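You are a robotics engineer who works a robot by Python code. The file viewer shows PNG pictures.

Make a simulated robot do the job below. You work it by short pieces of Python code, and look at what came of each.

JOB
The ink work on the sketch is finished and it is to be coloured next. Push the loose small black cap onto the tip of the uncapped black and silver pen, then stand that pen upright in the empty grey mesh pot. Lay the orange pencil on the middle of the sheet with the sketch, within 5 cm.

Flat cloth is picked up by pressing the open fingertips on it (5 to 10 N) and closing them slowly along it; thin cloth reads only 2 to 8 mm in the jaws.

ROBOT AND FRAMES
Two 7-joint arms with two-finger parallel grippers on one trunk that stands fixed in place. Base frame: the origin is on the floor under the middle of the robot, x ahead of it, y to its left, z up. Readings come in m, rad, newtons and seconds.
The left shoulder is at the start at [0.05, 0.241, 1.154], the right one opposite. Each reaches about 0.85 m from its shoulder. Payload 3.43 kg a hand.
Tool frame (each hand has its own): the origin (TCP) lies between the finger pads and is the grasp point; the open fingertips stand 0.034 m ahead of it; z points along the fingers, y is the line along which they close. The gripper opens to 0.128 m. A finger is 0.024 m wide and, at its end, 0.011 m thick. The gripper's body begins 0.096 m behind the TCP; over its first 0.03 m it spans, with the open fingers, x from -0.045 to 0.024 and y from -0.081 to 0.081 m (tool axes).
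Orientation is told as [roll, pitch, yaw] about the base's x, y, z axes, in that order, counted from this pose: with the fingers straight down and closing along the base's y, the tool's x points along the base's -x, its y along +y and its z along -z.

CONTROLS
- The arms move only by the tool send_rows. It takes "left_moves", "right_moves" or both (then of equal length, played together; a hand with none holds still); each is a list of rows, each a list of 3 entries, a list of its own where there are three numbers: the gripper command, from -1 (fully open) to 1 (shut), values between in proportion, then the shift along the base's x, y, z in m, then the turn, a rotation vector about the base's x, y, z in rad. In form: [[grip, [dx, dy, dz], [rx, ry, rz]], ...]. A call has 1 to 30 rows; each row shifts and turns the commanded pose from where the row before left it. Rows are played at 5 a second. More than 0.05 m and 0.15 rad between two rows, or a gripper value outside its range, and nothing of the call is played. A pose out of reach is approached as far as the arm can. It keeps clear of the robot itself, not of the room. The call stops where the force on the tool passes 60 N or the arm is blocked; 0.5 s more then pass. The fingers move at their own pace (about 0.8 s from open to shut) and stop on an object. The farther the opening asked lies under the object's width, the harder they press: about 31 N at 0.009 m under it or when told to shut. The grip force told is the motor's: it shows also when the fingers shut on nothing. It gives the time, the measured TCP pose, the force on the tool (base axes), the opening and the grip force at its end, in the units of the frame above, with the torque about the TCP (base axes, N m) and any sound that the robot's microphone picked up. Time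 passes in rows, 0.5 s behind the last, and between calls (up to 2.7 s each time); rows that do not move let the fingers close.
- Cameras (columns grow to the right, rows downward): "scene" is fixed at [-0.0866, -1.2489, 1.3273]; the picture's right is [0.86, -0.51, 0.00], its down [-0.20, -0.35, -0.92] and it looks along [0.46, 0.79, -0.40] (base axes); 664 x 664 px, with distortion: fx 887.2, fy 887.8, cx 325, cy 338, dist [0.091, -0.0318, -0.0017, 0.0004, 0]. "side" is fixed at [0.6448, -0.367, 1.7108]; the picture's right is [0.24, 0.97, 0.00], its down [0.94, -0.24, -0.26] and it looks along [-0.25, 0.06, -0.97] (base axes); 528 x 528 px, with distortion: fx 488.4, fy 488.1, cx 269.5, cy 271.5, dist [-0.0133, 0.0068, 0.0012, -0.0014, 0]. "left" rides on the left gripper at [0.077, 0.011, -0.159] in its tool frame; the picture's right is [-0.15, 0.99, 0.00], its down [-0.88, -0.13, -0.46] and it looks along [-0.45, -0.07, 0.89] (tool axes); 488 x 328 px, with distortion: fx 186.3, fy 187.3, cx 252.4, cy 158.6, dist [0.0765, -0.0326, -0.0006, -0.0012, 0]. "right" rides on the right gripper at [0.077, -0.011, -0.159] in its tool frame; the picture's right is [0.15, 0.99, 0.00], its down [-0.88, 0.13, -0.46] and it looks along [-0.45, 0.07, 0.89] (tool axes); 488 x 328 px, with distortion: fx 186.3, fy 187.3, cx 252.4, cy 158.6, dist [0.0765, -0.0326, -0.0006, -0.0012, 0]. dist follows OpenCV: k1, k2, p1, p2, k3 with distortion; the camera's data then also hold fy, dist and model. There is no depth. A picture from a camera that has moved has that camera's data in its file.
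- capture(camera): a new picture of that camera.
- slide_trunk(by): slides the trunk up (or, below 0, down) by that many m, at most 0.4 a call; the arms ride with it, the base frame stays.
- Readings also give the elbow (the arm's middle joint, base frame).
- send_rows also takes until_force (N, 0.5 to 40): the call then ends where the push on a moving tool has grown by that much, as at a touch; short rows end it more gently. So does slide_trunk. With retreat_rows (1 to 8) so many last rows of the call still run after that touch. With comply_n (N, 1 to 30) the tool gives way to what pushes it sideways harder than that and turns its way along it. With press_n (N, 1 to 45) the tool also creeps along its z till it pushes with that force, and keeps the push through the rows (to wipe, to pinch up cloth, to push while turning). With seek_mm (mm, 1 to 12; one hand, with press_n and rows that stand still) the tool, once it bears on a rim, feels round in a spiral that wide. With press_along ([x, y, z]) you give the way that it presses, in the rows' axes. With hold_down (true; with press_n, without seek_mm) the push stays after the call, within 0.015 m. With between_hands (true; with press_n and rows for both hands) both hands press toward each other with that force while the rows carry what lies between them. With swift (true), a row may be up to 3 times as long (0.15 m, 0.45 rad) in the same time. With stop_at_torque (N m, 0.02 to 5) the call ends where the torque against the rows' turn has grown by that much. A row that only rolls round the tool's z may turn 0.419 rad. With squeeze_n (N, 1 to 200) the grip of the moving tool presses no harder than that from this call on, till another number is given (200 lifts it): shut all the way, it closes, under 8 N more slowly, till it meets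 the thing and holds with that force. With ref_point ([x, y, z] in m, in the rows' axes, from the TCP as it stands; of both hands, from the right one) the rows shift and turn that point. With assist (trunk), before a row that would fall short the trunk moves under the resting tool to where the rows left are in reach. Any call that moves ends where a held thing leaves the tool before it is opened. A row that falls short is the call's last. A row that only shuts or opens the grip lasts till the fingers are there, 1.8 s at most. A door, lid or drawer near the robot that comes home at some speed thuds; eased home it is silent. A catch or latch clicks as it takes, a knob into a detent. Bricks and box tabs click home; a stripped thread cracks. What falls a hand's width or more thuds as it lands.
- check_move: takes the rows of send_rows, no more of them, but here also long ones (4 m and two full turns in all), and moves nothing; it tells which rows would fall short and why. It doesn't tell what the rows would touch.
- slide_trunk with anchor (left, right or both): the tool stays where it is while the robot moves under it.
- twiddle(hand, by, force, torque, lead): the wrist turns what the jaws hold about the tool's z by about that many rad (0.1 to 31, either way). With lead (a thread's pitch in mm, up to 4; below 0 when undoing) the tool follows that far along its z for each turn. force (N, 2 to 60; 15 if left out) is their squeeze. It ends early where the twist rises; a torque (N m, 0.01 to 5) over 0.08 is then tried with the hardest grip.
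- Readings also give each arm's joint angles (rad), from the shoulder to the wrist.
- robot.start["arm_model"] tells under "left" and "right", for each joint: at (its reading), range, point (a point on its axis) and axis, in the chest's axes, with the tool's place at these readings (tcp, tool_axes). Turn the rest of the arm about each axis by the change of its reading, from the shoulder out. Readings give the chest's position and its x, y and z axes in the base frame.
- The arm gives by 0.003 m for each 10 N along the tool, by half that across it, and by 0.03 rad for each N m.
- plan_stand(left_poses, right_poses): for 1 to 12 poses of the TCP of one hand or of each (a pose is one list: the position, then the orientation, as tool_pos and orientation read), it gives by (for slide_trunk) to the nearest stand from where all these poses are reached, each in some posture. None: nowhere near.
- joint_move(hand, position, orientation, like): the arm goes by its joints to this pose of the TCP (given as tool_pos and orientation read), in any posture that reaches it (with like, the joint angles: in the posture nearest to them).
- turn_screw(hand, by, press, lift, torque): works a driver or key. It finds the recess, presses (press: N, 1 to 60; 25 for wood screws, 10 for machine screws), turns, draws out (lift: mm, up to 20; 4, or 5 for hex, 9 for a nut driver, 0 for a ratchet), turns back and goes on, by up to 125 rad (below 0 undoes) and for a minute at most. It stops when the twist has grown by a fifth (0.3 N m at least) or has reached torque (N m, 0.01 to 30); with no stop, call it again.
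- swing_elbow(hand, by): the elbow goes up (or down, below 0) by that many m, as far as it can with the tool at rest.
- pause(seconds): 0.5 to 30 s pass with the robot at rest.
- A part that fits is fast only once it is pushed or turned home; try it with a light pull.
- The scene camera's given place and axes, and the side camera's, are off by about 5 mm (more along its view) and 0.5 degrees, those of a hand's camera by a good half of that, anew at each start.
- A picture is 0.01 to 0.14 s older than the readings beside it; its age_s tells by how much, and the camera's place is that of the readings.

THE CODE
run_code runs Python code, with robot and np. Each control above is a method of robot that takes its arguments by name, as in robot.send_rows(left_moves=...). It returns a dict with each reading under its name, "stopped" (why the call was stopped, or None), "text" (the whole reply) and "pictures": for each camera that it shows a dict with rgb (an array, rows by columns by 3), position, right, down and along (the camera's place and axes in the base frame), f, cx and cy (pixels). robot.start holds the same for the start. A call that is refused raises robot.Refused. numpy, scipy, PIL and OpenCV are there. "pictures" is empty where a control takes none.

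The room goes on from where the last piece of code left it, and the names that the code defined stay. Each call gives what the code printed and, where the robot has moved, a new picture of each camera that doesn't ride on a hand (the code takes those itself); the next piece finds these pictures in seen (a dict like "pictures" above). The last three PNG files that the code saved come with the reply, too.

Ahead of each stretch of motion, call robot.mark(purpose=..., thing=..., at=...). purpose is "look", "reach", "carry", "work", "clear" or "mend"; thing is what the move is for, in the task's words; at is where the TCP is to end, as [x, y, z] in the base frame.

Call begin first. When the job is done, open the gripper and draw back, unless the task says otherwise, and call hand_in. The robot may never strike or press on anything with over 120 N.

Request:
begin()

```text
The code runs in /workdir/runs/start0.
t: 0.0
left_tool_pos: [0.4723, -0.0681, 0.9864]
left_orientation: [0.002, -0.001, 0.0]
left_force: [0.4, 0.7, 0.3]
left_ft_torque: [0.0, -0.01, 0.01]
left_gripper_width: 0.1277
left_grasp_force: 0.0
left_joint angles: [1.669, -0.042, -1.478, 1.189, -1.513, 1.689, -1.902]
left_elbow: [0.3612, 0.209, 1.1852]
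right_tool_pos: [0.3157, -0.3864, 1.0326]
right_orientation: [-0.001, 0.0, 0.001]
right_force: [0.5, -1.2, 0.1]
right_ft_torque: [-0.01, -0.02, 0.01]
right_gripper_width: 0.1284
right_grasp_force: 0.0
right_joint angles: [0.124, 1.829, 0.148, 2.157, -1.204, 1.649, -2.538]
right_elbow: [0.0577, -0.5402, 1.236]
trunk travel left (down, up): [-0.325, 0.076]
chest position: [0.0005, 0.0, 1.1532]
chest axes: [[1.0, 0.0, 0.0], [0.0, 1.0, 0.0], [0.0, 0.0, 1.0]]
at 0 s; pictures: scene, side
```

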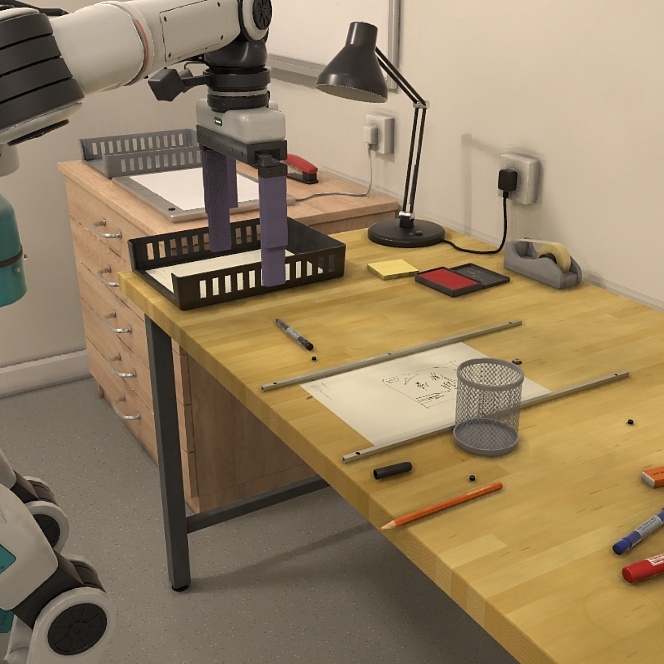

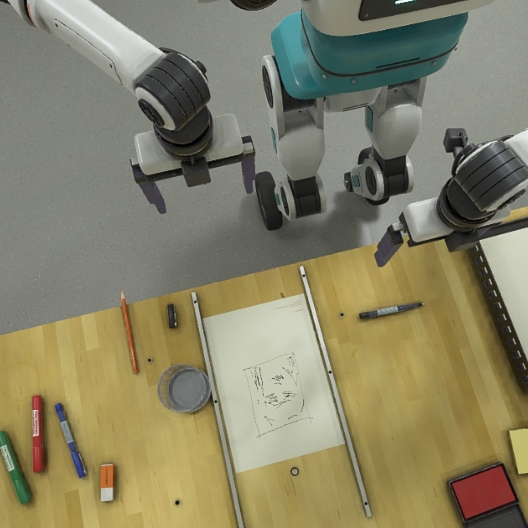

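```python
import numpy as np, cv2, os
from PIL import Image
print(robot.start.keys())
print(robot.start['arm_model'])
pics={}
for c in ['scene','side','left','right']:
    r=robot.capture(camera=c)
    p=r['pictures'][c]
    pics[c]=p
    print(c,{k:v for k,v in p.items() if k!='rgb'})
print(os.getcwd(), os.listdir('.'))
def big(p,box,s,name):
    im=Image.fromarray(p['rgb']).crop(box)
    im=im.resize((int(im.width*s),int(im.height*s)),Image.BICUBIC); im.save(name)
big(pics['left'],(0,0,488,328),2,'l.png')
big(pics['right'],(0,0,488,328),2,'r.png')
big(pics['side'],(100,240,460,528),3,'s.png')
```

```text
dict_keys(['stopped', 'text', 't', 'left_tool_pos', 'left_orientation', 'left_force', 'left_ft_torque', 'left_gripper_width', 'left_grasp_force', 'left_joint angles', 'left_elbow', 'right_tool_pos', 'right_orientation', 'right_force', 'right_ft_torque', 'right_gripper_width', 'right_grasp_force', 'right_joint angles', 'right_elbow', 'trunk travel left (down, up)', 'chest position', 'chest axes', 'pictures', 'arm_model'])
{'left': {'at': [1.66923, -0.04224, -1.47742, 1.18874, -1.51285, 1.68948, -1.90258], 'range': [[-1.15192, 2.96706], [-0.40143, 2.56563], [-2.56563, 2.56563], [0.03491, 2.51327], [-2.86234, 2.86234], [-2.00713, 2.00713], [-3.00197, 3.00197]], 'point': [[0.05, 0.1768, 0.0], [0.05, 0.2412, 0.0], [0.1425, 0.2372, 0.0091], [0.3572, 0.2082, 0.0322], [0.4071, 0.1247, 0.0448], [0.4731, -0.0668, 0.069], [0.4731, -0.0669, 0.014]], 'axis': [[0.0, -1.0, 0.0], [-0.0983, 0.0, 0.9952], [-0.9943, 0.0422, -0.0982], [0.0939, -0.0931, -0.9912], [-0.3234, 0.9388, -0.1188], [0.9454, 0.3258, 0.0006], [-0.0007, 0.0003, 1.0]], 'slides': [False, False, False, False, False, False, False], 'tcp': [0.4732, -0.0669, -0.167], 'tool_axes': [[-1.0, -0.0002, -0.0007], [-0.0002, 1.0,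 -0.0003], [0.0007, -0.0003, -1.0]]}, 'right': {'at': [0.12357, 1.82876, 0.14783, 2.15705, -1.20498, 1.64969, -2.53753], 'range': [[-1.15192, 2.96706], [-0.40143, 2.56563], [-2.56563, 2.56563], [0.03491, 2.51327], [-2.86234, 2.86234], [-2.00713, 2.00713], [-3.00197, 3.00197]], 'point': [[0.05, -0.1767, 0.0], [0.05, -0.2411, 0.0], [0.0471, -0.3311, 0.0235], [0.0595, -0.5401, 0.0838], [0.1484, -0.5015, 0.0985], [0.3158, -0.386, 0.1146], [0.3158, -0.3859, 0.0596]], 'axis': [[0.0, -1.0, 0.0], [-0.9924, 0.0, -0.1232], [-0.0314, -0.9669, 0.2532], [-0.264, 0.2524, 0.9309], [0.8204, 0.5662, 0.0791], [-0.568, 0.823, 0.0001], [0.0003, 0.0003, -1.0]], 'slides': [False, False, False, False, False, False, False], 'tcp': [0.3159, -0.3859, -0.1214], 'tool_axes': [[-1.0, 0.0, -0.0003], [0.0, 1.0, 0.0003], [0.0003, 0.0003, -1.0]]}}
scene {'position': array([-0.0866, -1.2489,  1.3273]), 'right': array([ 0.8614, -0.5079,  0.    ]), 'down': array([-0.2045, -0.3468, -0.9154]), 'along': array([ 0.4649,  0.7885, -0.4026]), 'f': 887.2, 'cx': 325.0, 'cy': 338.0, 'fy': 887.8, 'dist': array([ 0.091 , -0.0318, -0.0017,  0.0004,  0.    ]), 'model': 'radial', 'age_s': 0.119}
side {'position': array([ 0.6448, -0.367 ,  1.7108]), 'right': array([0.2443, 0.9697, 0.    ]), 'down': array([ 0.9373, -0.2361, -0.2563]), 'along': array([-0.2485,  0.0626, -0.9666]), 'f': 488.4, 'cx': 269.5, 'cy': 271.5, 'fy': 488.1, 'dist': array([-0.0133,  0.0068,  0.0012, -0.0014,  0.    ]), 'model': 'radial', 'age_s': 0.063}
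left {'position': array([ 0.3957, -0.055 ,  1.1464]), 'right': array([1.450e-01, 9.894e-01, 6.000e-04]), 'down': array([ 0.8802, -0.1293,  0.4566]), 'along': array([ 0.4518, -0.0656, -0.8897]), 'f': 186.3, 'cx': 252.4, 'cy': 158.6, 'fy': 187.3, 'dist': array([ 0.0765, -0.0326, -0.0006, -0.0012,  0.    ]), 'model': 'radial', 'age_s': 0.041}
right {'position': array([ 0.2378, -0.3971,  1.1903]), 'right': array([-1.456e-01,  9.893e-01,  4.000e-04]), 'down': array([0.8802, 0.1293, 0.4566]), 'along': array([ 0.4517,  0.0669, -0.8897]), 'f': 186.3, 'cx': 252.4, 'cy': 158.6, 'fy': 187.3, 'dist': array([ 0.0765, -0.0326, -0.0006, -0.0012,  0.    ]), 'model': 'radial', 'age_s': 0.036}
/workdir/runs/start0 ['now.json', '.link', '.new', '.mark', '.shown', 'printed.txt', 'pics']
at 0 s; pictures: l.png, r.png, s.png
```

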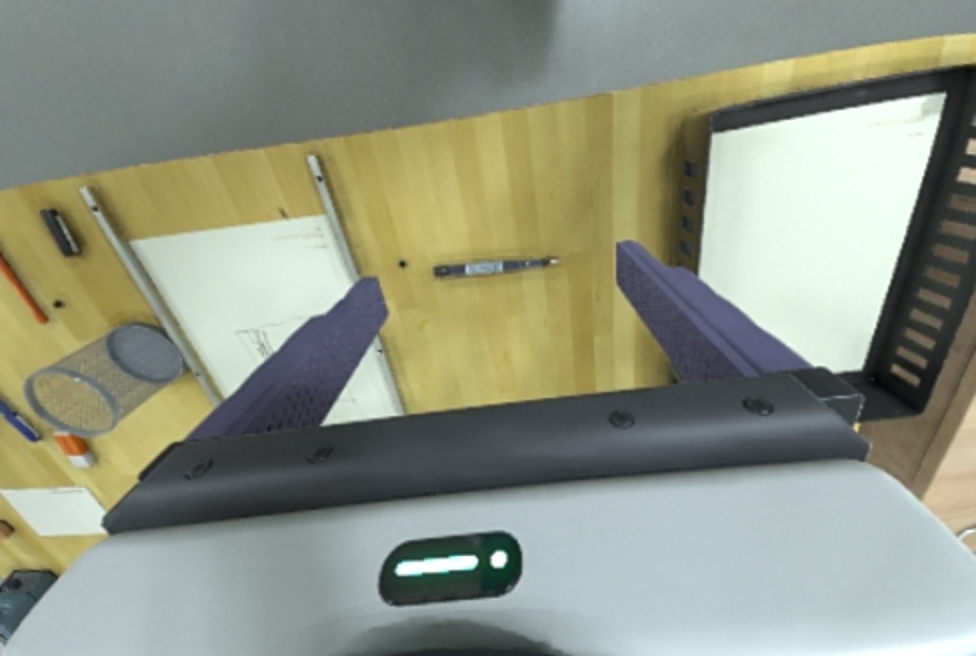

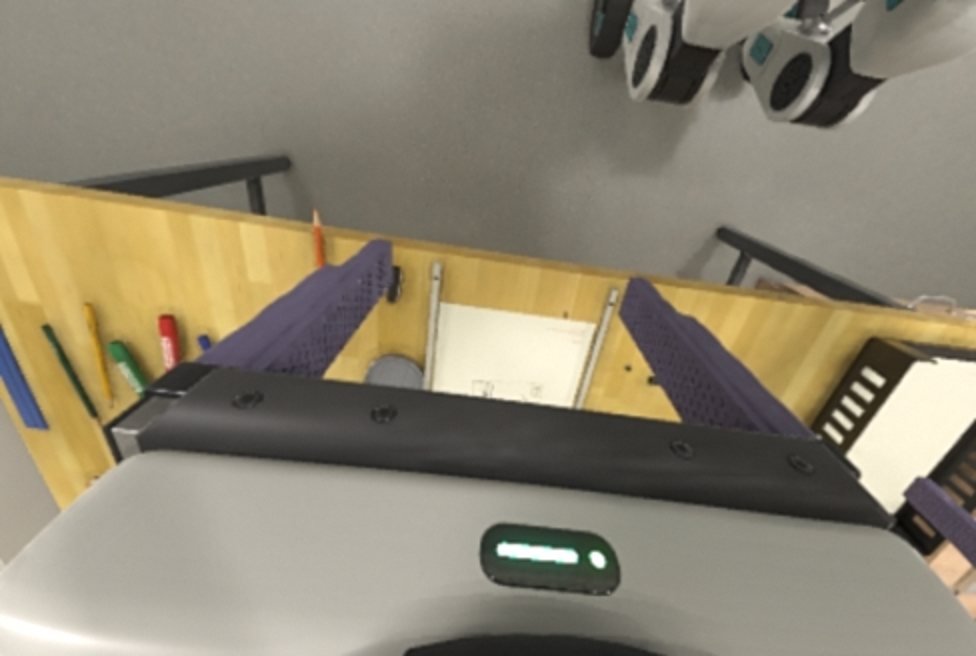

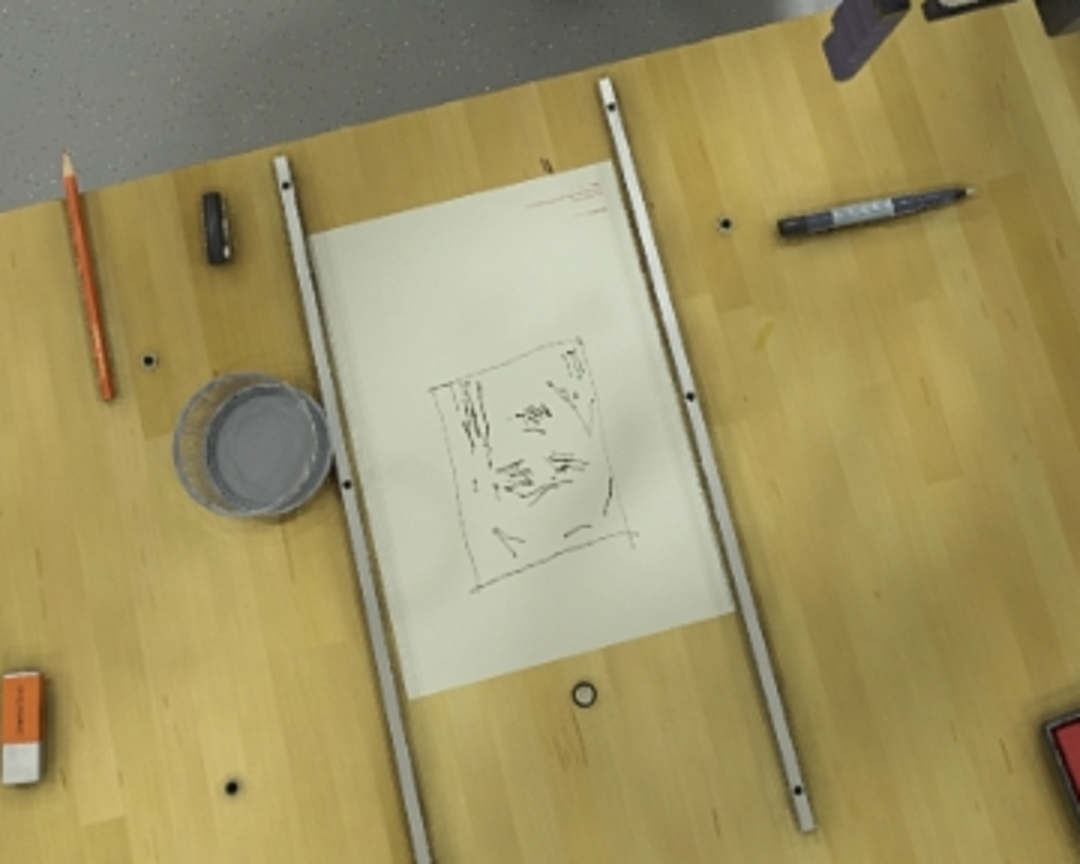

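```python
def crop(p,box,s,name=None):
    x0,y0,x1,y1=box
    im=Image.fromarray(p['rgb']).crop(box)
    im=im.resize((int(im.width*s),int(im.height*s)),Image.BICUBIC)
    if name: im.save(name)
    return im
crop(pics['scene'],(350,430,530,550),6,'a.png')
crop(pics['scene'],(250,290,370,400),8,'b.png')
def montage(ims,name):
    W=sum(i.width for i in ims); H=max(i.height for i in ims)
    m=Image.new('RGB',(W,H)); x=0
    for i in ims: m.paste(i,(x,0)); x+=i.width
    m.save(name)
montage([crop(pics['side'],(155,295,190,340),12),crop(pics['side'],(350,290,430,330),10)],'c.png')
```

```text
at 0 s; pictures: a.png, b.png, c.png
```

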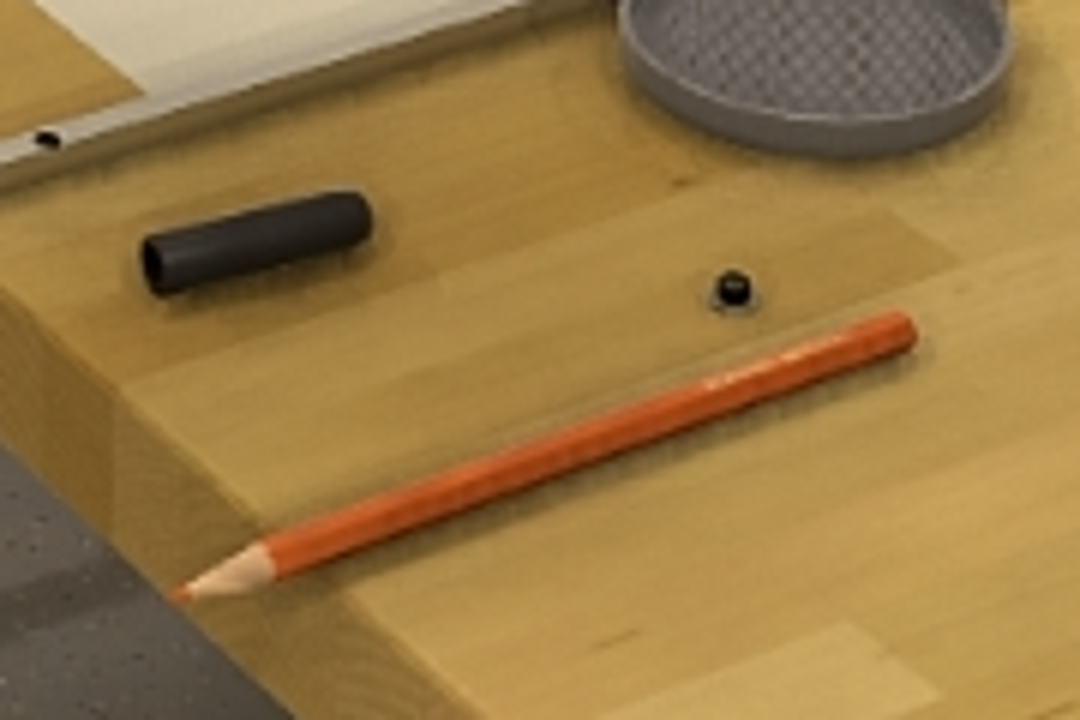

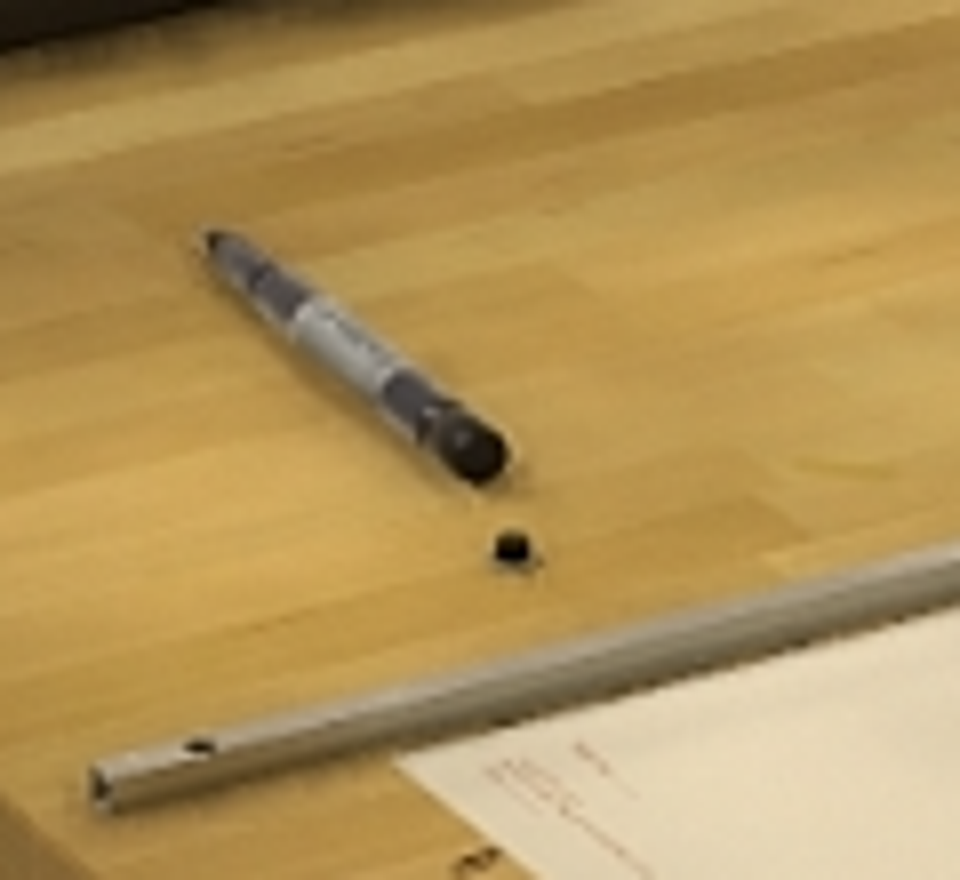

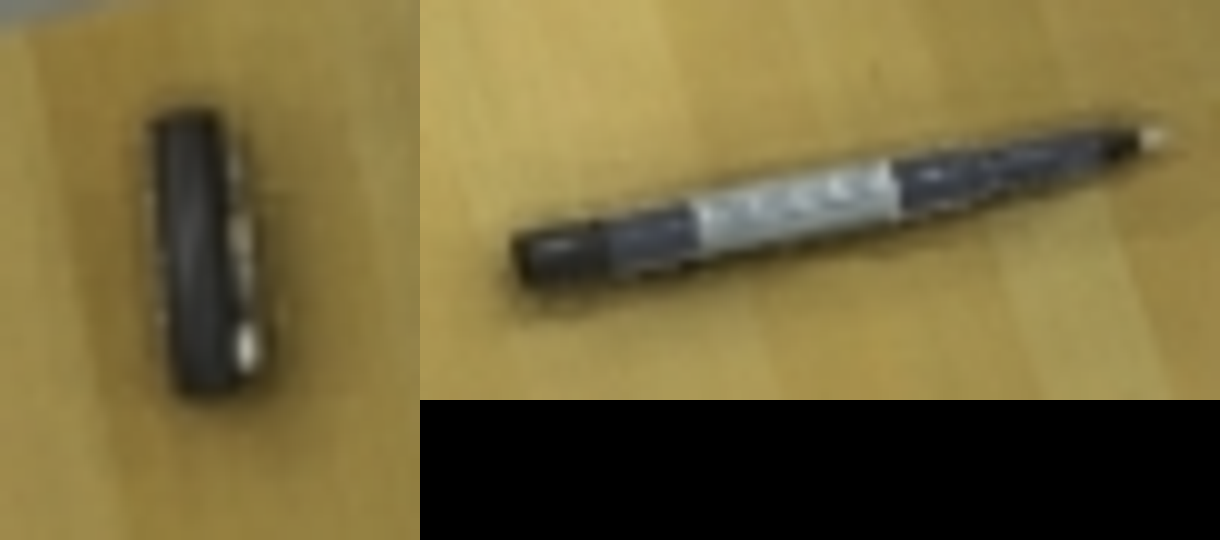

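```python
from scipy.spatial.transform import Rotation as Rot
from scipy.optimize import least_squares
def K(p): return np.array([[p['f'],0,p['cx']],[0,p['fy'],p['cy']],[0,0,1.]])
def Rc(p):
    M=np.array([p['right'],p['down'],p['along']]); U,S,V=np.linalg.svd(M); return U@V
def ray(p,uv):
    n=cv2.undistortPointsIter(np.array([[uv]],float),K(p),np.array(p['dist']),None,None,(cv2.TERM_CRITERIA_COUNT|cv2.TERM_CRITERIA_EPS,100,1e-10))[0,0]
    d=Rc(p).T@np.array([n[0],n[1],1.]); return np.array(p['position']),d/np.linalg.norm(d)
def proj(p,X):
    X=np.atleast_2d(X).astype(float)
    Xc=(X-p['position'])@Rc(p).T
    uv,_=cv2.projectPoints(Xc,np.zeros(3),np.zeros(3),K(p),np.array(p['dist']))
    return uv[:,0]
def onz(p,uv,z):
    o,d=ray(p,uv); return o+d*(z-o[2])/d[2]
def tri(obs):
    A=np.zeros((3,3));b=np.zeros(3)
    rs=[ray(p,uv) for p,uv in obs]
    for o,d in rs:
        M=np.eye(3)-np.outer(d,d);A+=M;b+=M@o
    X=np.linalg.solve(A,b)
    return X,[np.linalg.norm(np.cross(X-o,d)) for o,d in rs]
def grid(p,box,s,step=5):
    from PIL import ImageDraw
    im=crop(p,box,s).convert('RGB'); d=ImageDraw.Draw(im)
    x0,y0,x1,y1=box
    for x in range((x0//step+1)*step,x1,step):
        X=(x-x0+0.5)*s; d.line([(X,0),(X,6)],fill=(0,0,255)); 
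        if x%(2*step)==0: d.text((X-8,8),str(x),fill=(0,0,255))
    for y in range((y0//step+1)*step,y1,step):
        Y=(y-y0+0.5)*s; d.line([(0,Y),(6,Y)],fill=(0,0,255)); 
        if y%(2*step)==0: d.text((8,Y-5),str(y),fill=(0,0,255))
    return im
def blob(p,uv,r=3):
    g=p['rgb'].astype(float).mean(2); x,y=int(round(uv[0])),int(round(uv[1]))
    w=g[y-r:y+r+1,x-r:x+r+1]; lo=w.min(); hi=np.median(w)
    m=np.clip((lo+hi)/2+ (hi-lo)*0.15-w,0,None)
    yy,xx=np.mgrid[y-r:y+r+1,x-r:x+r+1]
    return np.array([(m*xx).sum()/m.sum(),(m*yy).sum()/m.sum()])
S,D,L,R=[pics[c] for c in ['scene','side','left','right']]
pts={'b1':dict(scene=(313.6,358),side=(341.5,314.4),left=(201,131.7),right=(313.6,184)),
'b2':dict(scene=(472,477.5),side=(149.3,359.6),left=(29,151.5)),
'b3':dict(scene=(630.5,421.5),side=(176.8,502.3)),
'h1':dict(scene=(274.6,383),side=(303.5,275.2),left=(158,86),right=(305.5,151)),
'h2':dict(scene=(357.6,452.8),side=(195,301.3),left=(47,104)),
'h3':dict(scene=(392,353),side=(329.7,371.8)),
'h4':dict(scene=(511,322),side=(365.5,503)),
}
for k,v in pts.items():
    for c in v: 
        v[c]=blob(pics[c],v[c],3 if k[0]=='b' else 2)
    X,e=tri([(pics[c],uv) for c,uv in v.items()])
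    print(k,{c:np.round(u,1).tolist() for c,u in v.items()},X.round(4),np.round(e,4))
    X,e=tri([(pics[c],uv) for c,uv in v.items() if c in('scene','side')]); print('   fixed',X.round(4),np.round(e,4))
grid(L,(0,60,240,230),5,10).save('a.png')
grid(R,(130,90,360,220),5,10).save('b.png')
grid(S,(240,300,660,540),3,10).save('c.png')
```

```text
b1 {'scene': [313.6, 358.3], 'side': [341.5, 314.2], 'left': [200.8, 131.7], 'right': [313.6, 183.8]} [ 0.5161 -0.1859  0.7541] [0.0039 0.0032 0.0026 0.0046]
   fixed [ 0.5188 -0.1884  0.7566] [0.0002 0.0002]
b2 {'scene': [472.0, 478.5], 'side': [149.0, 359.7], 'left': [28.6, 151.8]} [ 0.5105 -0.5727  0.756 ] [0.0024 0.003  0.0045]
   fixed [ 0.5128 -0.5726  0.7578] [0.001 0.001]
b3 {'scene': [630.0, 421.8], 'side': [176.8, 502.2]} [ 0.7742 -0.5702  0.7589] [0.0008 0.0008]
   fixed [ 0.7742 -0.5702  0.7589] [0.0008 0.0008]
h1 {'scene': [274.6, 383.0], 'side': [303.8, 275.0], 'left': [159.4, 86.6], 'right': [305.8, 151.8]} [ 0.4204 -0.2375  0.7593] [0.0055 0.0044 0.0058 0.0048]
   fixed [ 0.4247 -0.2405  0.7613] [0.0002 0.0002]
h2 {'scene': [357.6, 452.8], 'side': [195.2, 301.0], 'left': [47.3, 104.0]} [ 0.421  -0.4623  0.7607] [0.0028 0.0023 0.0046]
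   fixed [ 0.4234 -0.4626  0.7623] [0.0002 0.0002]
h3 {'scene': [390.7, 353.8], 'side': [329.6, 371.7]} [ 0.6214 -0.2433  0.762 ] [0.0009 0.0009]
   fixed [ 0.6214 -0.2433  0.762 ] [0.0009 0.0009]
h4 {'scene': [510.0, 322.3], 'side': [365.5, 503.1]} [ 0.8581 -0.2434  0.7632] [0.0002 0.0002]
   fixed [ 0.8581 -0.2434  0.7632] [0.0002 0.0002]
at 0 s; pictures: a.png, b.png, c.png
```

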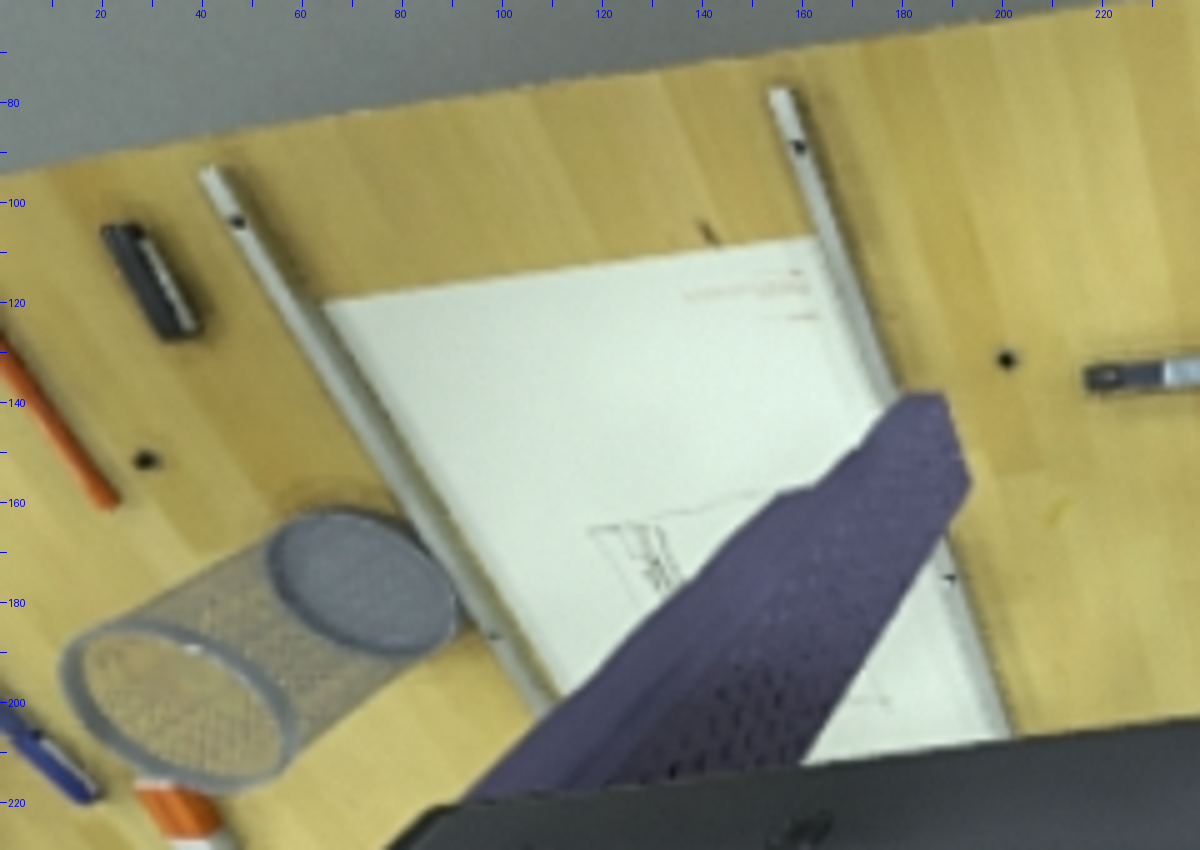

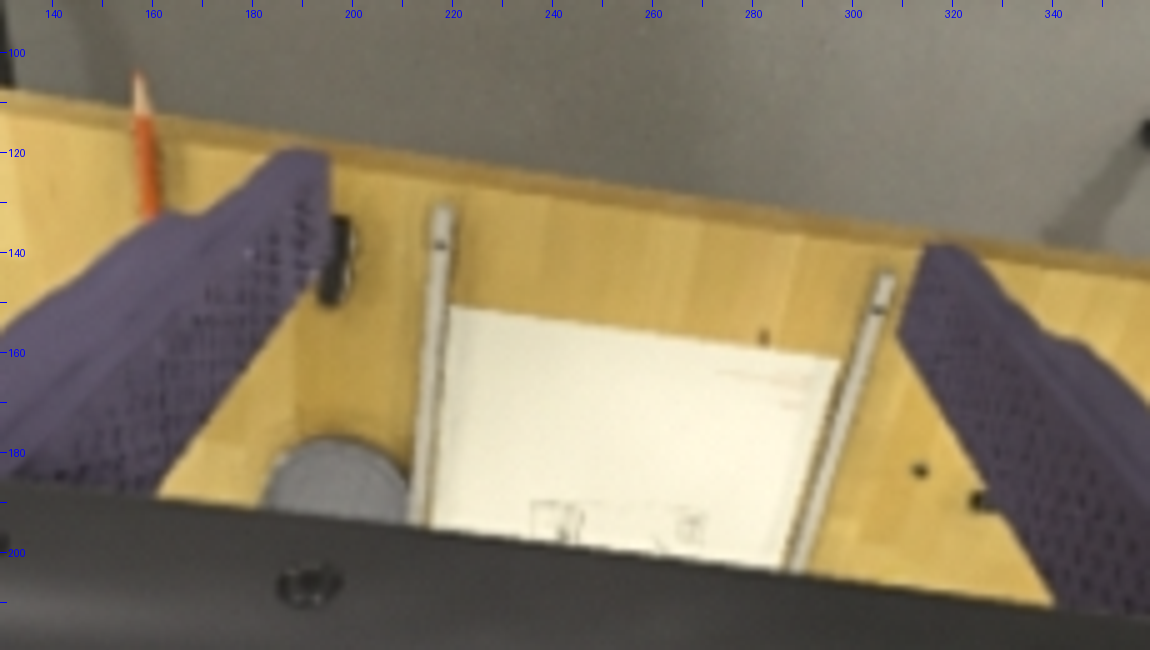

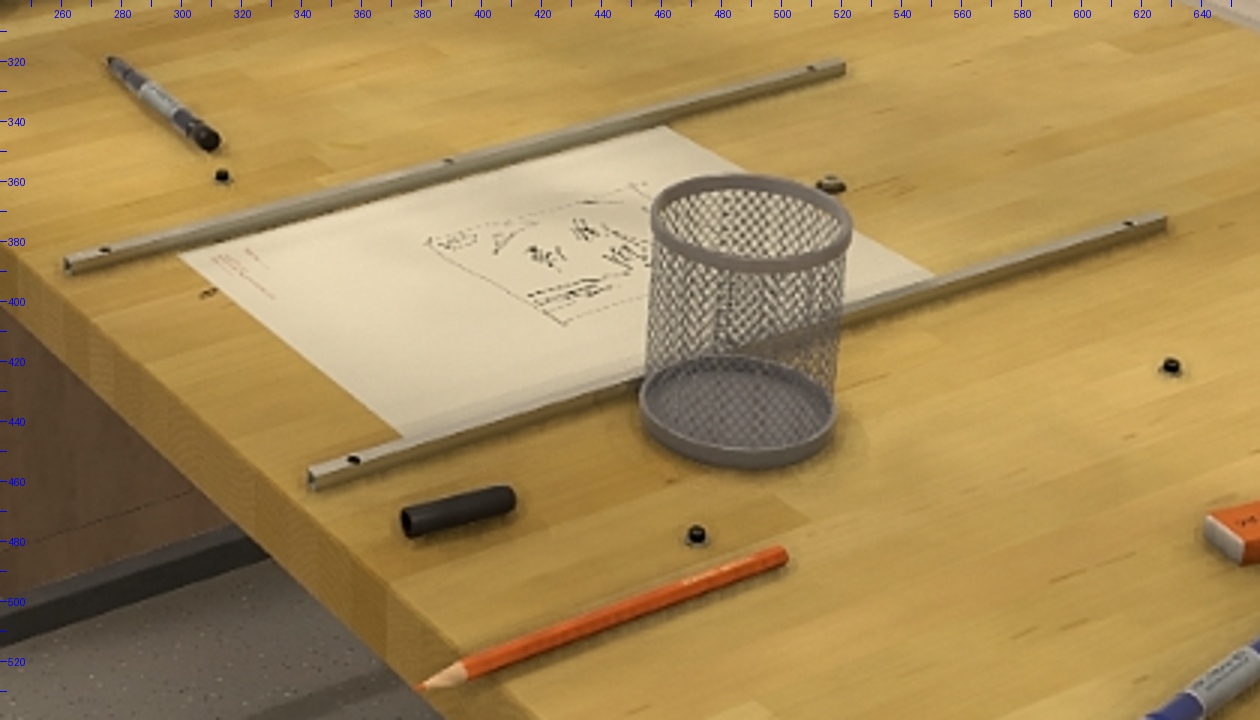

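```python
R0=np.diag([-1.,1,-1])
def Rtool(o): return Rot.from_euler('xyz',o).as_matrix()@R0
def ori(Rm): return Rot.from_matrix(Rm@R0.T).as_euler('xyz')
st=robot.start
pts['h1']['left']=blob(L,(159,89),2); pts['h2']['right']=blob(R,(217.5,138.5),2)
pts['h3']['left']=np.array([189.3,175.0]); pts['h3']['scene']=blob(S,(388.7,353.2),2)
pts['h5']=dict(left=np.array([98.3,186.7]),side=blob(D,(215.3,401),2))
pts['mark']=dict(left=np.array([141.2,106.0]),right=np.array([282.3,157.0]),side=blob(D,(281.6,294.8),2),scene=np.array([308.6,397.3]))
pts['pcl_tip']=dict(right=np.array([156.9,103.3]),scene=np.array([377.7,529.4]),side=np.array([121.3,289.3]))
print(pts['h1'],pts['h3'],pts['h5'],pts['mark'])
def corr(p,c):
    q=dict(p); Rm=Rc(p)
    q['position']=p['position']+Rm.T@c[:3]
    R2=Rot.from_rotvec(c[3:]).as_matrix().T@Rm
    q['right'],q['down'],q['along']=R2
    return q
cams=['scene','side','left','right']
OBS=[(k,c,pics[c],np.array(uv)) for k,v in pts.items() for c,uv in v.items()]
def BA(OBS,extra=None):
    names=sorted({o[0] for o in OBS})
    X0=np.array([tri([(o[2],o[3]) for o in OBS if o[0]==n])[0] for n in names])
    def res(x):
        C={c:x[6*i:6*i+6] for i,c in enumerate(cams)}; X=dict(zip(names,x[24:].reshape(-1,3)))
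        r=[]
        for n,c,p,uv in OBS: r+=list((proj(corr(p,C[c]),X[n])[0]-uv)/0.4)
        for c in cams:
            s=(1 if c in('scene','side') else 0.55)
            r+=list(C[c]/(np.array([.004,.004,.007,.007,.007,.007])*s))
        hs=[X[n][2] for n in names if n[0]=='h']; r+=list((hs-np.mean(hs))/0.0005)
        bs=[X[n][2] for n in names if n[0]=='b']; r+=list((bs-np.mean(bs))/0.0005)
        if extra: r+=list(extra(C,X))
        return np.array(r)
    s=least_squares(res,np.r_[np.zeros(24),X0.ravel()],x_scale=0.005,loss='soft_l1')
    C={c:s.x[6*i:6*i+6] for i,c in enumerate(cams)}; X=dict(zip(names,s.x[24:].reshape(-1,3)))
    return C,X,s
C,X,s=BA(OBS)
for c in C: print(c,C[c].round(4))
for n in X: print(n,X[n].round(4))
print(np.round(s.fun[:2*len(OBS)]*0.4,1))
from PIL import ImageDraw
def overlay(p,box,s,P,col=(255,0,0),im=None,line=False):
    if im is None: im=grid(p,box,s,10)
    d=ImageDraw.Draw(im); uv=(proj(p,P)-np.array(box[:2])+0.5)*s
    if line: d.line([tuple(u) for u in uv],fill=col)
    else:
        for u in uv: d.ellipse([u[0]-2,u[1]-2,u[0]+2,u[1]+2],fill=col)
    return im
def tips(r,h):
    Rm=Rtool(r[h+'_orientation']); w=r[h+'_gripper_width']/2
    return np.array([np.array(r[h+'_tool_pos'])+Rm@np.array([x,sg*(w+y),0.034]) for sg in(-1,1) for x in(-.012,.012) for y in(0,.011)])
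T=np.r_[tips(st,'left'),tips(st,'right')]
overlay(corr(S,C['scene']),(190,190,310,300),8,T).save('a.png')
overlay(corr(D,C['side']),(130,150,430,280),4,T).save('b.png')
montage([overlay(corr(L,C['left']),(160,105,340,175),4,T),overlay(corr(R,C['right']),(160,105,340,175),4,T)],'c.png')
```

```text
{'scene': array([274.60629921, 383.        ]), 'side': array([303.81471631, 274.97650709]), 'left': array([159.59843716,  88.82222705]), 'right': array([305.78423237, 151.802213  ])} {'scene': array([389.12534388, 353.17348693]), 'side': array([329.5691191 , 371.72451336]), 'left': array([189.3, 175. ])} {'left': array([ 98.3, 186.7]), 'side': array([215.25281859, 401.1863683 ])} {'left': array([141.2, 106. ]), 'right': array([282.3, 157. ]), 'side': array([282.6537859 , 295.44490862]), 'scene': array([308.6, 397.3])}
scene [-0.0025  0.0002 -0.0015 -0.0006 -0.0033  0.0064]
side [ 0.0007 -0.0013  0.0039  0.0059  0.0018  0.0026]
left [ 0.0006 -0.0001  0.0003 -0.0004  0.0005  0.0003]
right [-0.0015  0.001   0.0001 -0.0014 -0.001  -0.0035]
b1 [ 0.5126 -0.1847  0.7556]
b2 [ 0.506  -0.5689  0.7556]
b3 [ 0.7668 -0.5674  0.7556]
h1 [ 0.4186 -0.2364  0.7607]
h2 [ 0.4169 -0.4585  0.7607]
h3 [ 0.6138 -0.2392  0.7609]
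h4 [ 0.8511 -0.2409  0.7607]
h5 [ 0.6129 -0.4619  0.7607]
mark [ 0.4455 -0.288   0.7531]
pcl_tip [ 0.3553 -0.5967  0.7571]
[ 0.1 -0.   0.1  0.1 -0.1 -0.2  0.2 -0.1  0.   0.   0.1  0.  -0.1 -0.1
 -0.  -0.  -0.   0.  -0.2 -0.2  0.1  0.3 -0.   0.  -0.3 -0.1 -0.5  0.
  0.   0.3  0.  -0.  -1.5  0.3  0.   0.2  0.  -0.1  0.1  0.2 -0.  -0.1
 -0.  -0.  -0.   0.   0.  -0.   0.1  0.1  0.4  0.  -0.3 -0.5  0.2  0.
  0.1  0.   0.1  0.  -0.  -0.2]
at 0 s; pictures: a.png, b.png, c.png
```

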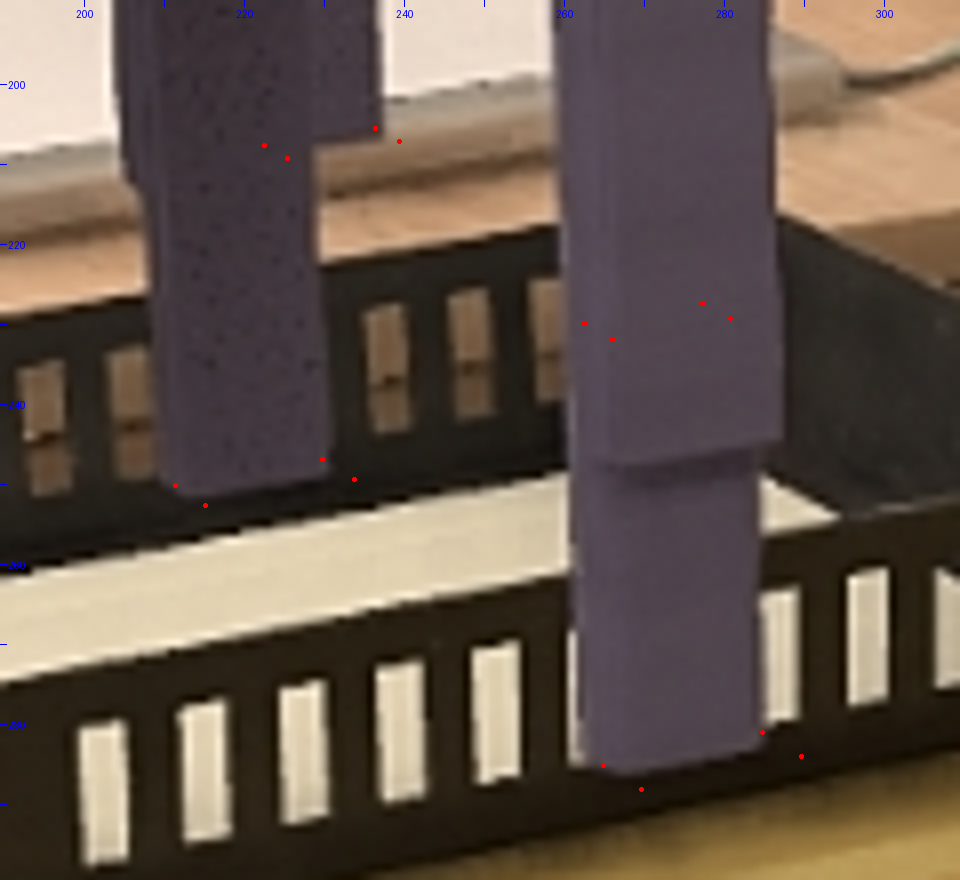

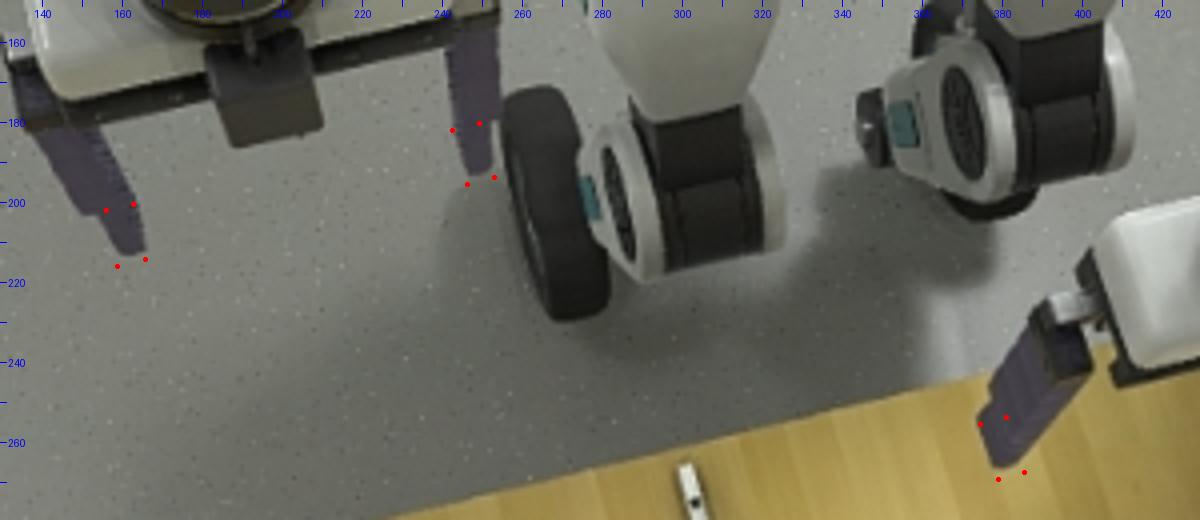

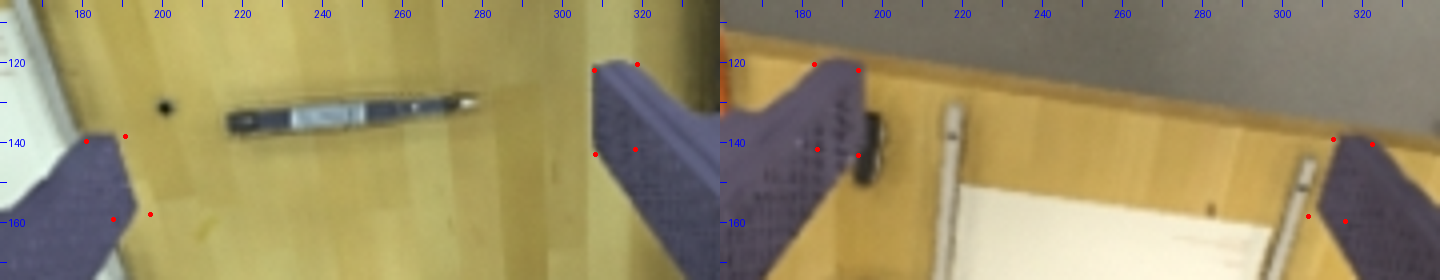

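```python
Sc,Dc,Lc,Rc_=[corr(pics[c],C[c]) for c in cams]
def px(box,s,x,y): return np.array([box[0]+x/s-0.5,box[1]+y/s-0.5])
bA=(350,430);bB=(250,290)
o={}
o['cap_mouth']=[(Sc,px(bA,6,153,267)),(Dc,px((155,295),12,186,112)),(Lc,px((0,60),5,120,228))]
o['cap_top']=[(Sc,px(bA,6,364,214)),(Dc,px((155,295),12,203,397)),(Lc,px((0,60),5,175,336))]
o['pen_rear']=[(Sc,px(bB,8,482,460)),(Dc,px((350,290),10,515-420,262)),(Lc,np.array([216.5,135.3]))]
o['pen_tip']=[(Dc,px((350,290),10,1175-420,134)),(Lc,np.array([279.5,129.8]))]
o['pcl_rear']=[(Sc,px(bA,6,908,328)),(Dc,px((100,240),3,109,399)),(Lc,px((0,60),5,112,502))]
for k,v in o.items():
    Xk,e=tri(v); print(k,Xk.round(4),np.round(e,4),[onz(p,u,0.758)[:2].round(4).tolist() for p,u in v])
for uv in [(311,236),(611,161),(734,610),(410,699)]:
    print('sheet',onz(Dc,px((100,240),3,*uv),0.752).round(4))
def circ(c,r,z): 
    t=np.linspace(0,2*np.pi,60); return np.c_[c[0]+r*np.cos(t),c[1]+r*np.sin(t),z+0*t]
top,e=tri([(Sc,px((240,300),3,752,216)),(Dc,px((100,240),3,254,446)),(Lc,px((0,60),5,178,705))]); print(top,e)
bot,e=tri([(Sc,px((240,300),3,738,406)),(Dc,px((100,240),3,268,448)),(Lc,px((0,60),5,362,580))]); print(bot,e)
P=np.r_[circ(top,0.041,top[2]),circ(top,0.041,0.752)]
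montage([overlay(Sc,(440,345,535,465),5,P),overlay(Dc,(145,350,225,425),6,P)],'a.png')
grid(L,(205,115,295,150),14,5).save('b.png')
montage([grid(L,(12,95,52,135),14,5),grid(R,(185,125,210,160),16,5)],'c.png')
```

```text
cap_mouth [ 0.4106 -0.5078  0.7597] [0.0003 0.0012 0.0013] [[0.4118, -0.5058], [0.4089, -0.5082], [0.412, -0.5095]]
cap_top [ 0.456  -0.5142  0.7599] [0.0006 0.0004 0.0009] [[0.4586, -0.5113], [0.456, -0.5147], [0.4554, -0.5159]]
pen_rear [ 0.5244 -0.1524  0.7591] [0.0003 0.0005 0.0005] [[0.5254, -0.15], [0.5242, -0.1527], [0.5252, -0.1523]]
pen_tip [ 0.5325 -0.0158  0.7562] [0.0015 0.0015] [[0.532, -0.0179], [0.5327, -0.0147]]
pcl_rear [ 0.5234 -0.5974  0.7569] [0.0014 0.0003 0.0016] [[0.5242, -0.5979], [0.5238, -0.5973], [0.5215, -0.5942]]
sheet [ 0.452  -0.4512  0.752 ]
sheet [ 0.452  -0.2465  0.752 ]
sheet [ 0.7448 -0.2478  0.752 ]
sheet [ 0.745  -0.4534  0.752 ]
[ 0.57953547 -0.50220567  0.84781905] [np.float64(0.0017469218663496188), np.float64(0.002957055394543043), np.float64(0.003547335325934697)]
[ 0.57733719 -0.50568944  0.76034365] [np.float64(0.0015302451382976502), np.float64(0.0013272997352181857), np.float64(0.002541549135482632)]
at 0 s; pictures: a.png, b.png, c.png
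```

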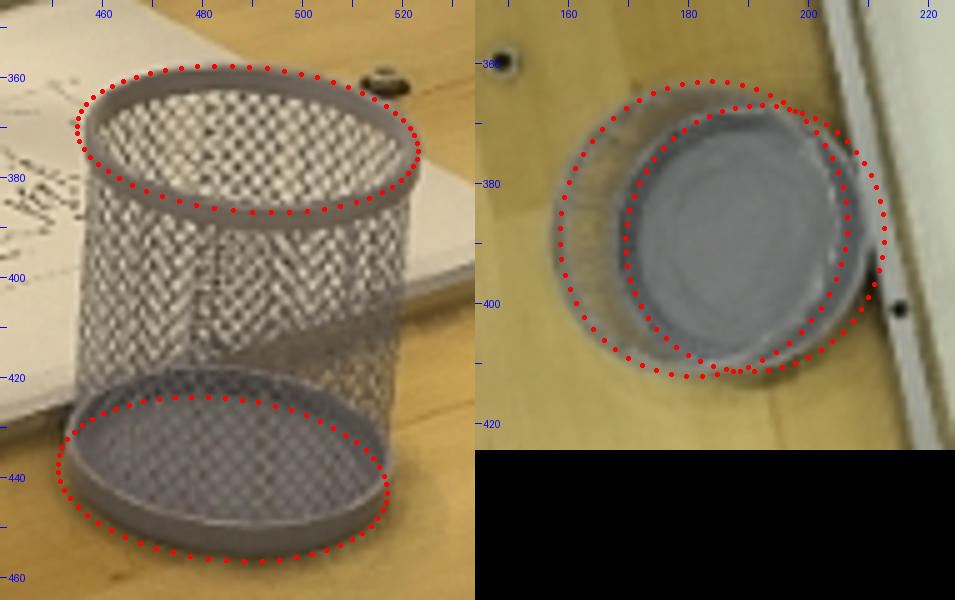

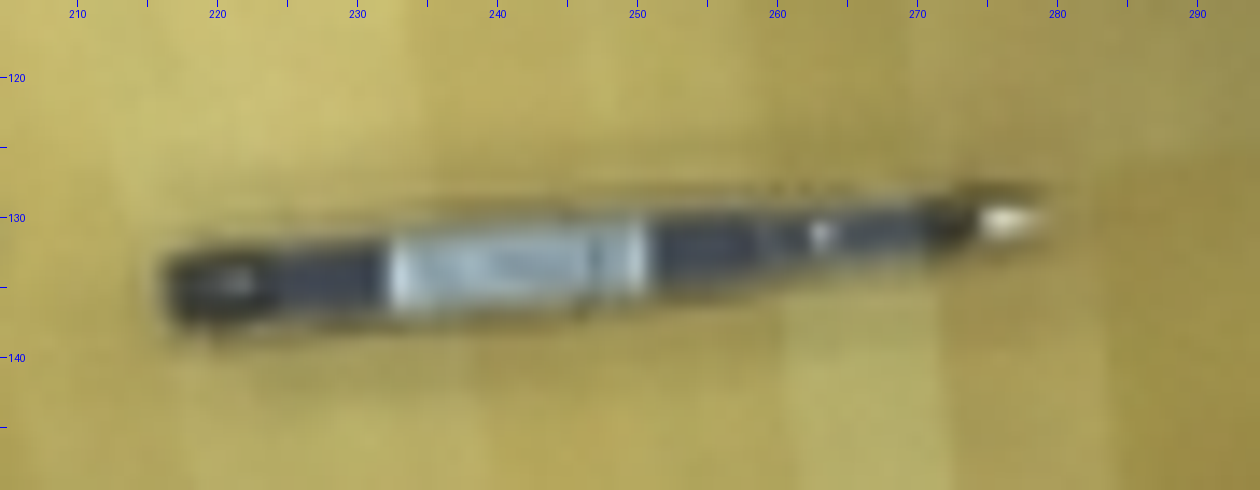

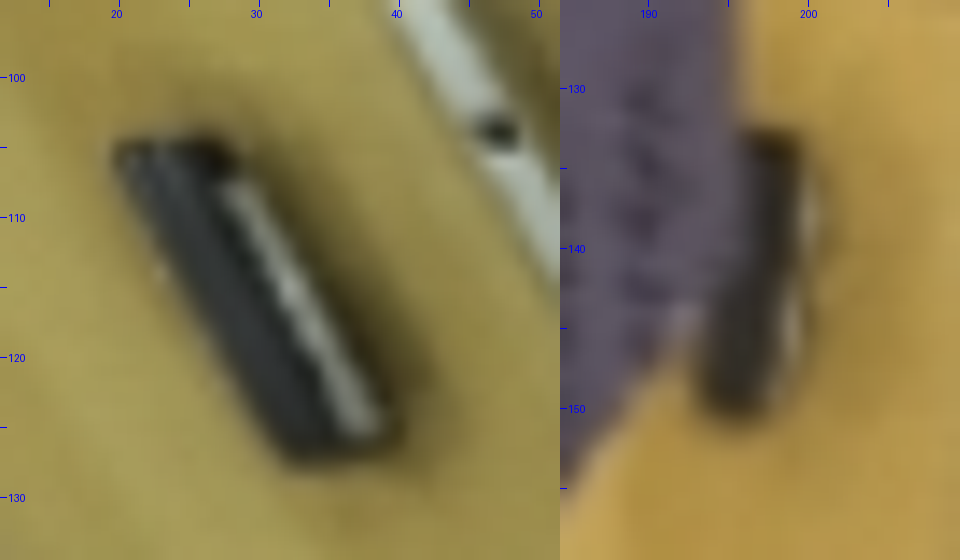

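```python
import json
cur=dict(st)
def pose(h,r=None):
    r=r or cur
    return np.array(r[h+'_tool_pos'],float),Rtool(r[h+'_orientation'])
def G(w): return float(np.clip(1-w/0.064,-1,1))
def Rd(*deg): return Rtool(np.radians(deg))
def ease(n):
    t=np.linspace(0,1,n+1); return 0.5*(t+ (3*t**2-2*t**3))if n<4 else 0.3*t+0.7*(3*t**2-2*t**3)
def torows(Ps,Rs,gs):
    rows=[]
    for i in range(1,len(Ps)):
        rows.append([float(gs[i]),(Ps[i]-Ps[i-1]).tolist(),Rot.from_matrix(Rs[i]@Rs[i-1].T).as_rotvec().tolist()])
    return rows
def bez(ctrl,t):
    c=[np.array(x,float) for x in ctrl]
    while len(c)>1: c=[(1-t)*a+t*b for a,b in zip(c[:-1],c[1:])]
    return c[0]
def path(ctrl,Ra,Rb,ga,gb,n,rot=(0,1),gr=(0,0.7)):
    ts=ease(n); rv=Rot.from_matrix(Rb@Ra.T).as_rotvec()
    f=lambda t,ab: np.clip((t-ab[0])/(ab[1]-ab[0]),0,1)
    Ps=[bez(ctrl,t) for t in ts]; Rs=[Rot.from_rotvec(rv*f(t,rot)).as_matrix()@Ra for t in ts]
    gs=[ga+(gb-ga)*f(t,gr) for t in ts]
    return torows(Ps,Rs,gs)
def lim(rows): return round(max(np.linalg.norm(r[1]) for r in rows),4),round(max(np.linalg.norm(r[2]) for r in rows),3)
def one(pa,Ra,pb,Rb,g=0): return [g,(np.array(pb)-pa).tolist(),Rot.from_matrix(Rb@Ra.T).as_rotvec().tolist()]
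def seq(h,poses):
    p,Rm=pose(h); rows=[]
    for q,Q in poses: rows.append(one(p,Rm,q,Q)); p,Rm=np.array(q),Q
    return rows
pen_r=np.array([0.5244,-0.152]); pen_d=np.array([0.0081,0.1366]); pen_d/=np.linalg.norm(pen_d)
gp=pen_r+pen_d*0.056; yawL=np.degrees(np.arctan2(pen_d[1],pen_d[0]))
gc=np.array([0.4106,-0.5078])+0.027*np.array([np.cos(-.14),np.sin(-.14)])
print(gp,yawL,gc)
def tcp_for(axpt,Rm): return np.array(axpt)-Rm[:,2]*0.029
RL=Rd(-45,0,0); RR=Rd(40,0,0)
for M in [np.array([0.47,-0.25,0.90]),np.array([0.45,-0.2,0.92])]:
    l=seq('left',[([*gp,0.826],Rd(0,0,yawL)),([*gp,0.787],Rd(0,0,yawL)),([*gp,0.85],Rd(0,0,yawL)),(tcp_for(M-[0.04,0,0],RL),RL),(tcp_for(M-[0.04,0,0],RL),RL)])
    r=seq('right',[([*gc,0.826],Rd(0,0,-8)),([*gc,0.787],Rd(0,0,-8)),([*gc,0.85],Rd(0,0,-8)),(tcp_for(M+[0.085,0,0],RR),RR),(tcp_for(M+[0.027,0,0],RR),RR)])
    print(robot.check_move(left_moves=l,right_moves=r)['text'])
for yw in (0,-20,-40):
    RP=Rd(0,-80,yw)
    r=seq('right',[([*gc,0.826],Rd(0,0,-8)),(tcp_for(M+[0.027,0,0],RR),RR),(tcp_for([0.6,-0.51,0.99],RP),RP),(tcp_for([0.61,-0.515,0.876],RP),RP),(tcp_for([0.52,-0.5,0.92],RP),RP),([0.44,-0.597,0.83],Rd(0,0,0)),([0.44,-0.597,0.787],Rd(0,0,0)),([0.598,-0.35,0.787],Rd(0,0,0))])
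    print(yw,robot.check_move(right_moves=r)['text'])
```

```text
[ 0.52771482 -0.09609819] 86.60649331125879 [ 0.43733583 -0.51156766]
left hand would fall short: row 2 (row 2: the arm would meet the robot's body; short by 0.019 m and 0.0 rad; another posture of the arm reaches the last pose; with assist the robot looks for a place from which the rows are in reach)
right hand would fall short: row 4, 5 (row 4: joint 1, 7 at its end (1 is at the shoulder); short by 0.139 m and 0.367 rad; another posture of the arm reaches the last pose; with assist the robot looks for a place from which the rows are in reach)
left hand would fall short: row 2 (row 2: the arm would meet the robot's body; short by 0.019 m and 0.0 rad; another posture of the arm reaches the last pose; with assist the robot looks for a place from which the rows are in reach)
right hand would fall short: row 4 (row 4: joint 1, 7 at its end (1 is at the shoulder); short by 0.052 m and 0.122 rad; another posture of the arm reaches the last pose; with assist the robot looks for a place from which the rows are in reach)
0 right hand would fall short: row 6, 7, 8 (row 6: joint 1, 7 at its end (1 is at the shoulder); short by 0.073 m and 0.698 rad; another posture of the arm reaches the last pose; with assist the robot looks for a place from which the rows are in reach)
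-20 right hand would fall short: row 3, 4, 5, 6, 7, 8 (row 3: joint 1, 5 at its end (1 is at the shoulder); short by 0.048 m and 0.297 rad; another posture of the arm reaches the last pose; with assist the robot looks for a place from which the rows are in reach)
-40 right hand would fall short: row 4, 5, 6, 7, 8 (row 4: joint 1, 2, 5 at its end (1 is at the shoulder); short by 0.046 m and 0.0 rad; another posture of the arm reaches the last pose; with assist the robot looks for a place from which the rows are in reach)
at 0 s; pictures: scene, side
```

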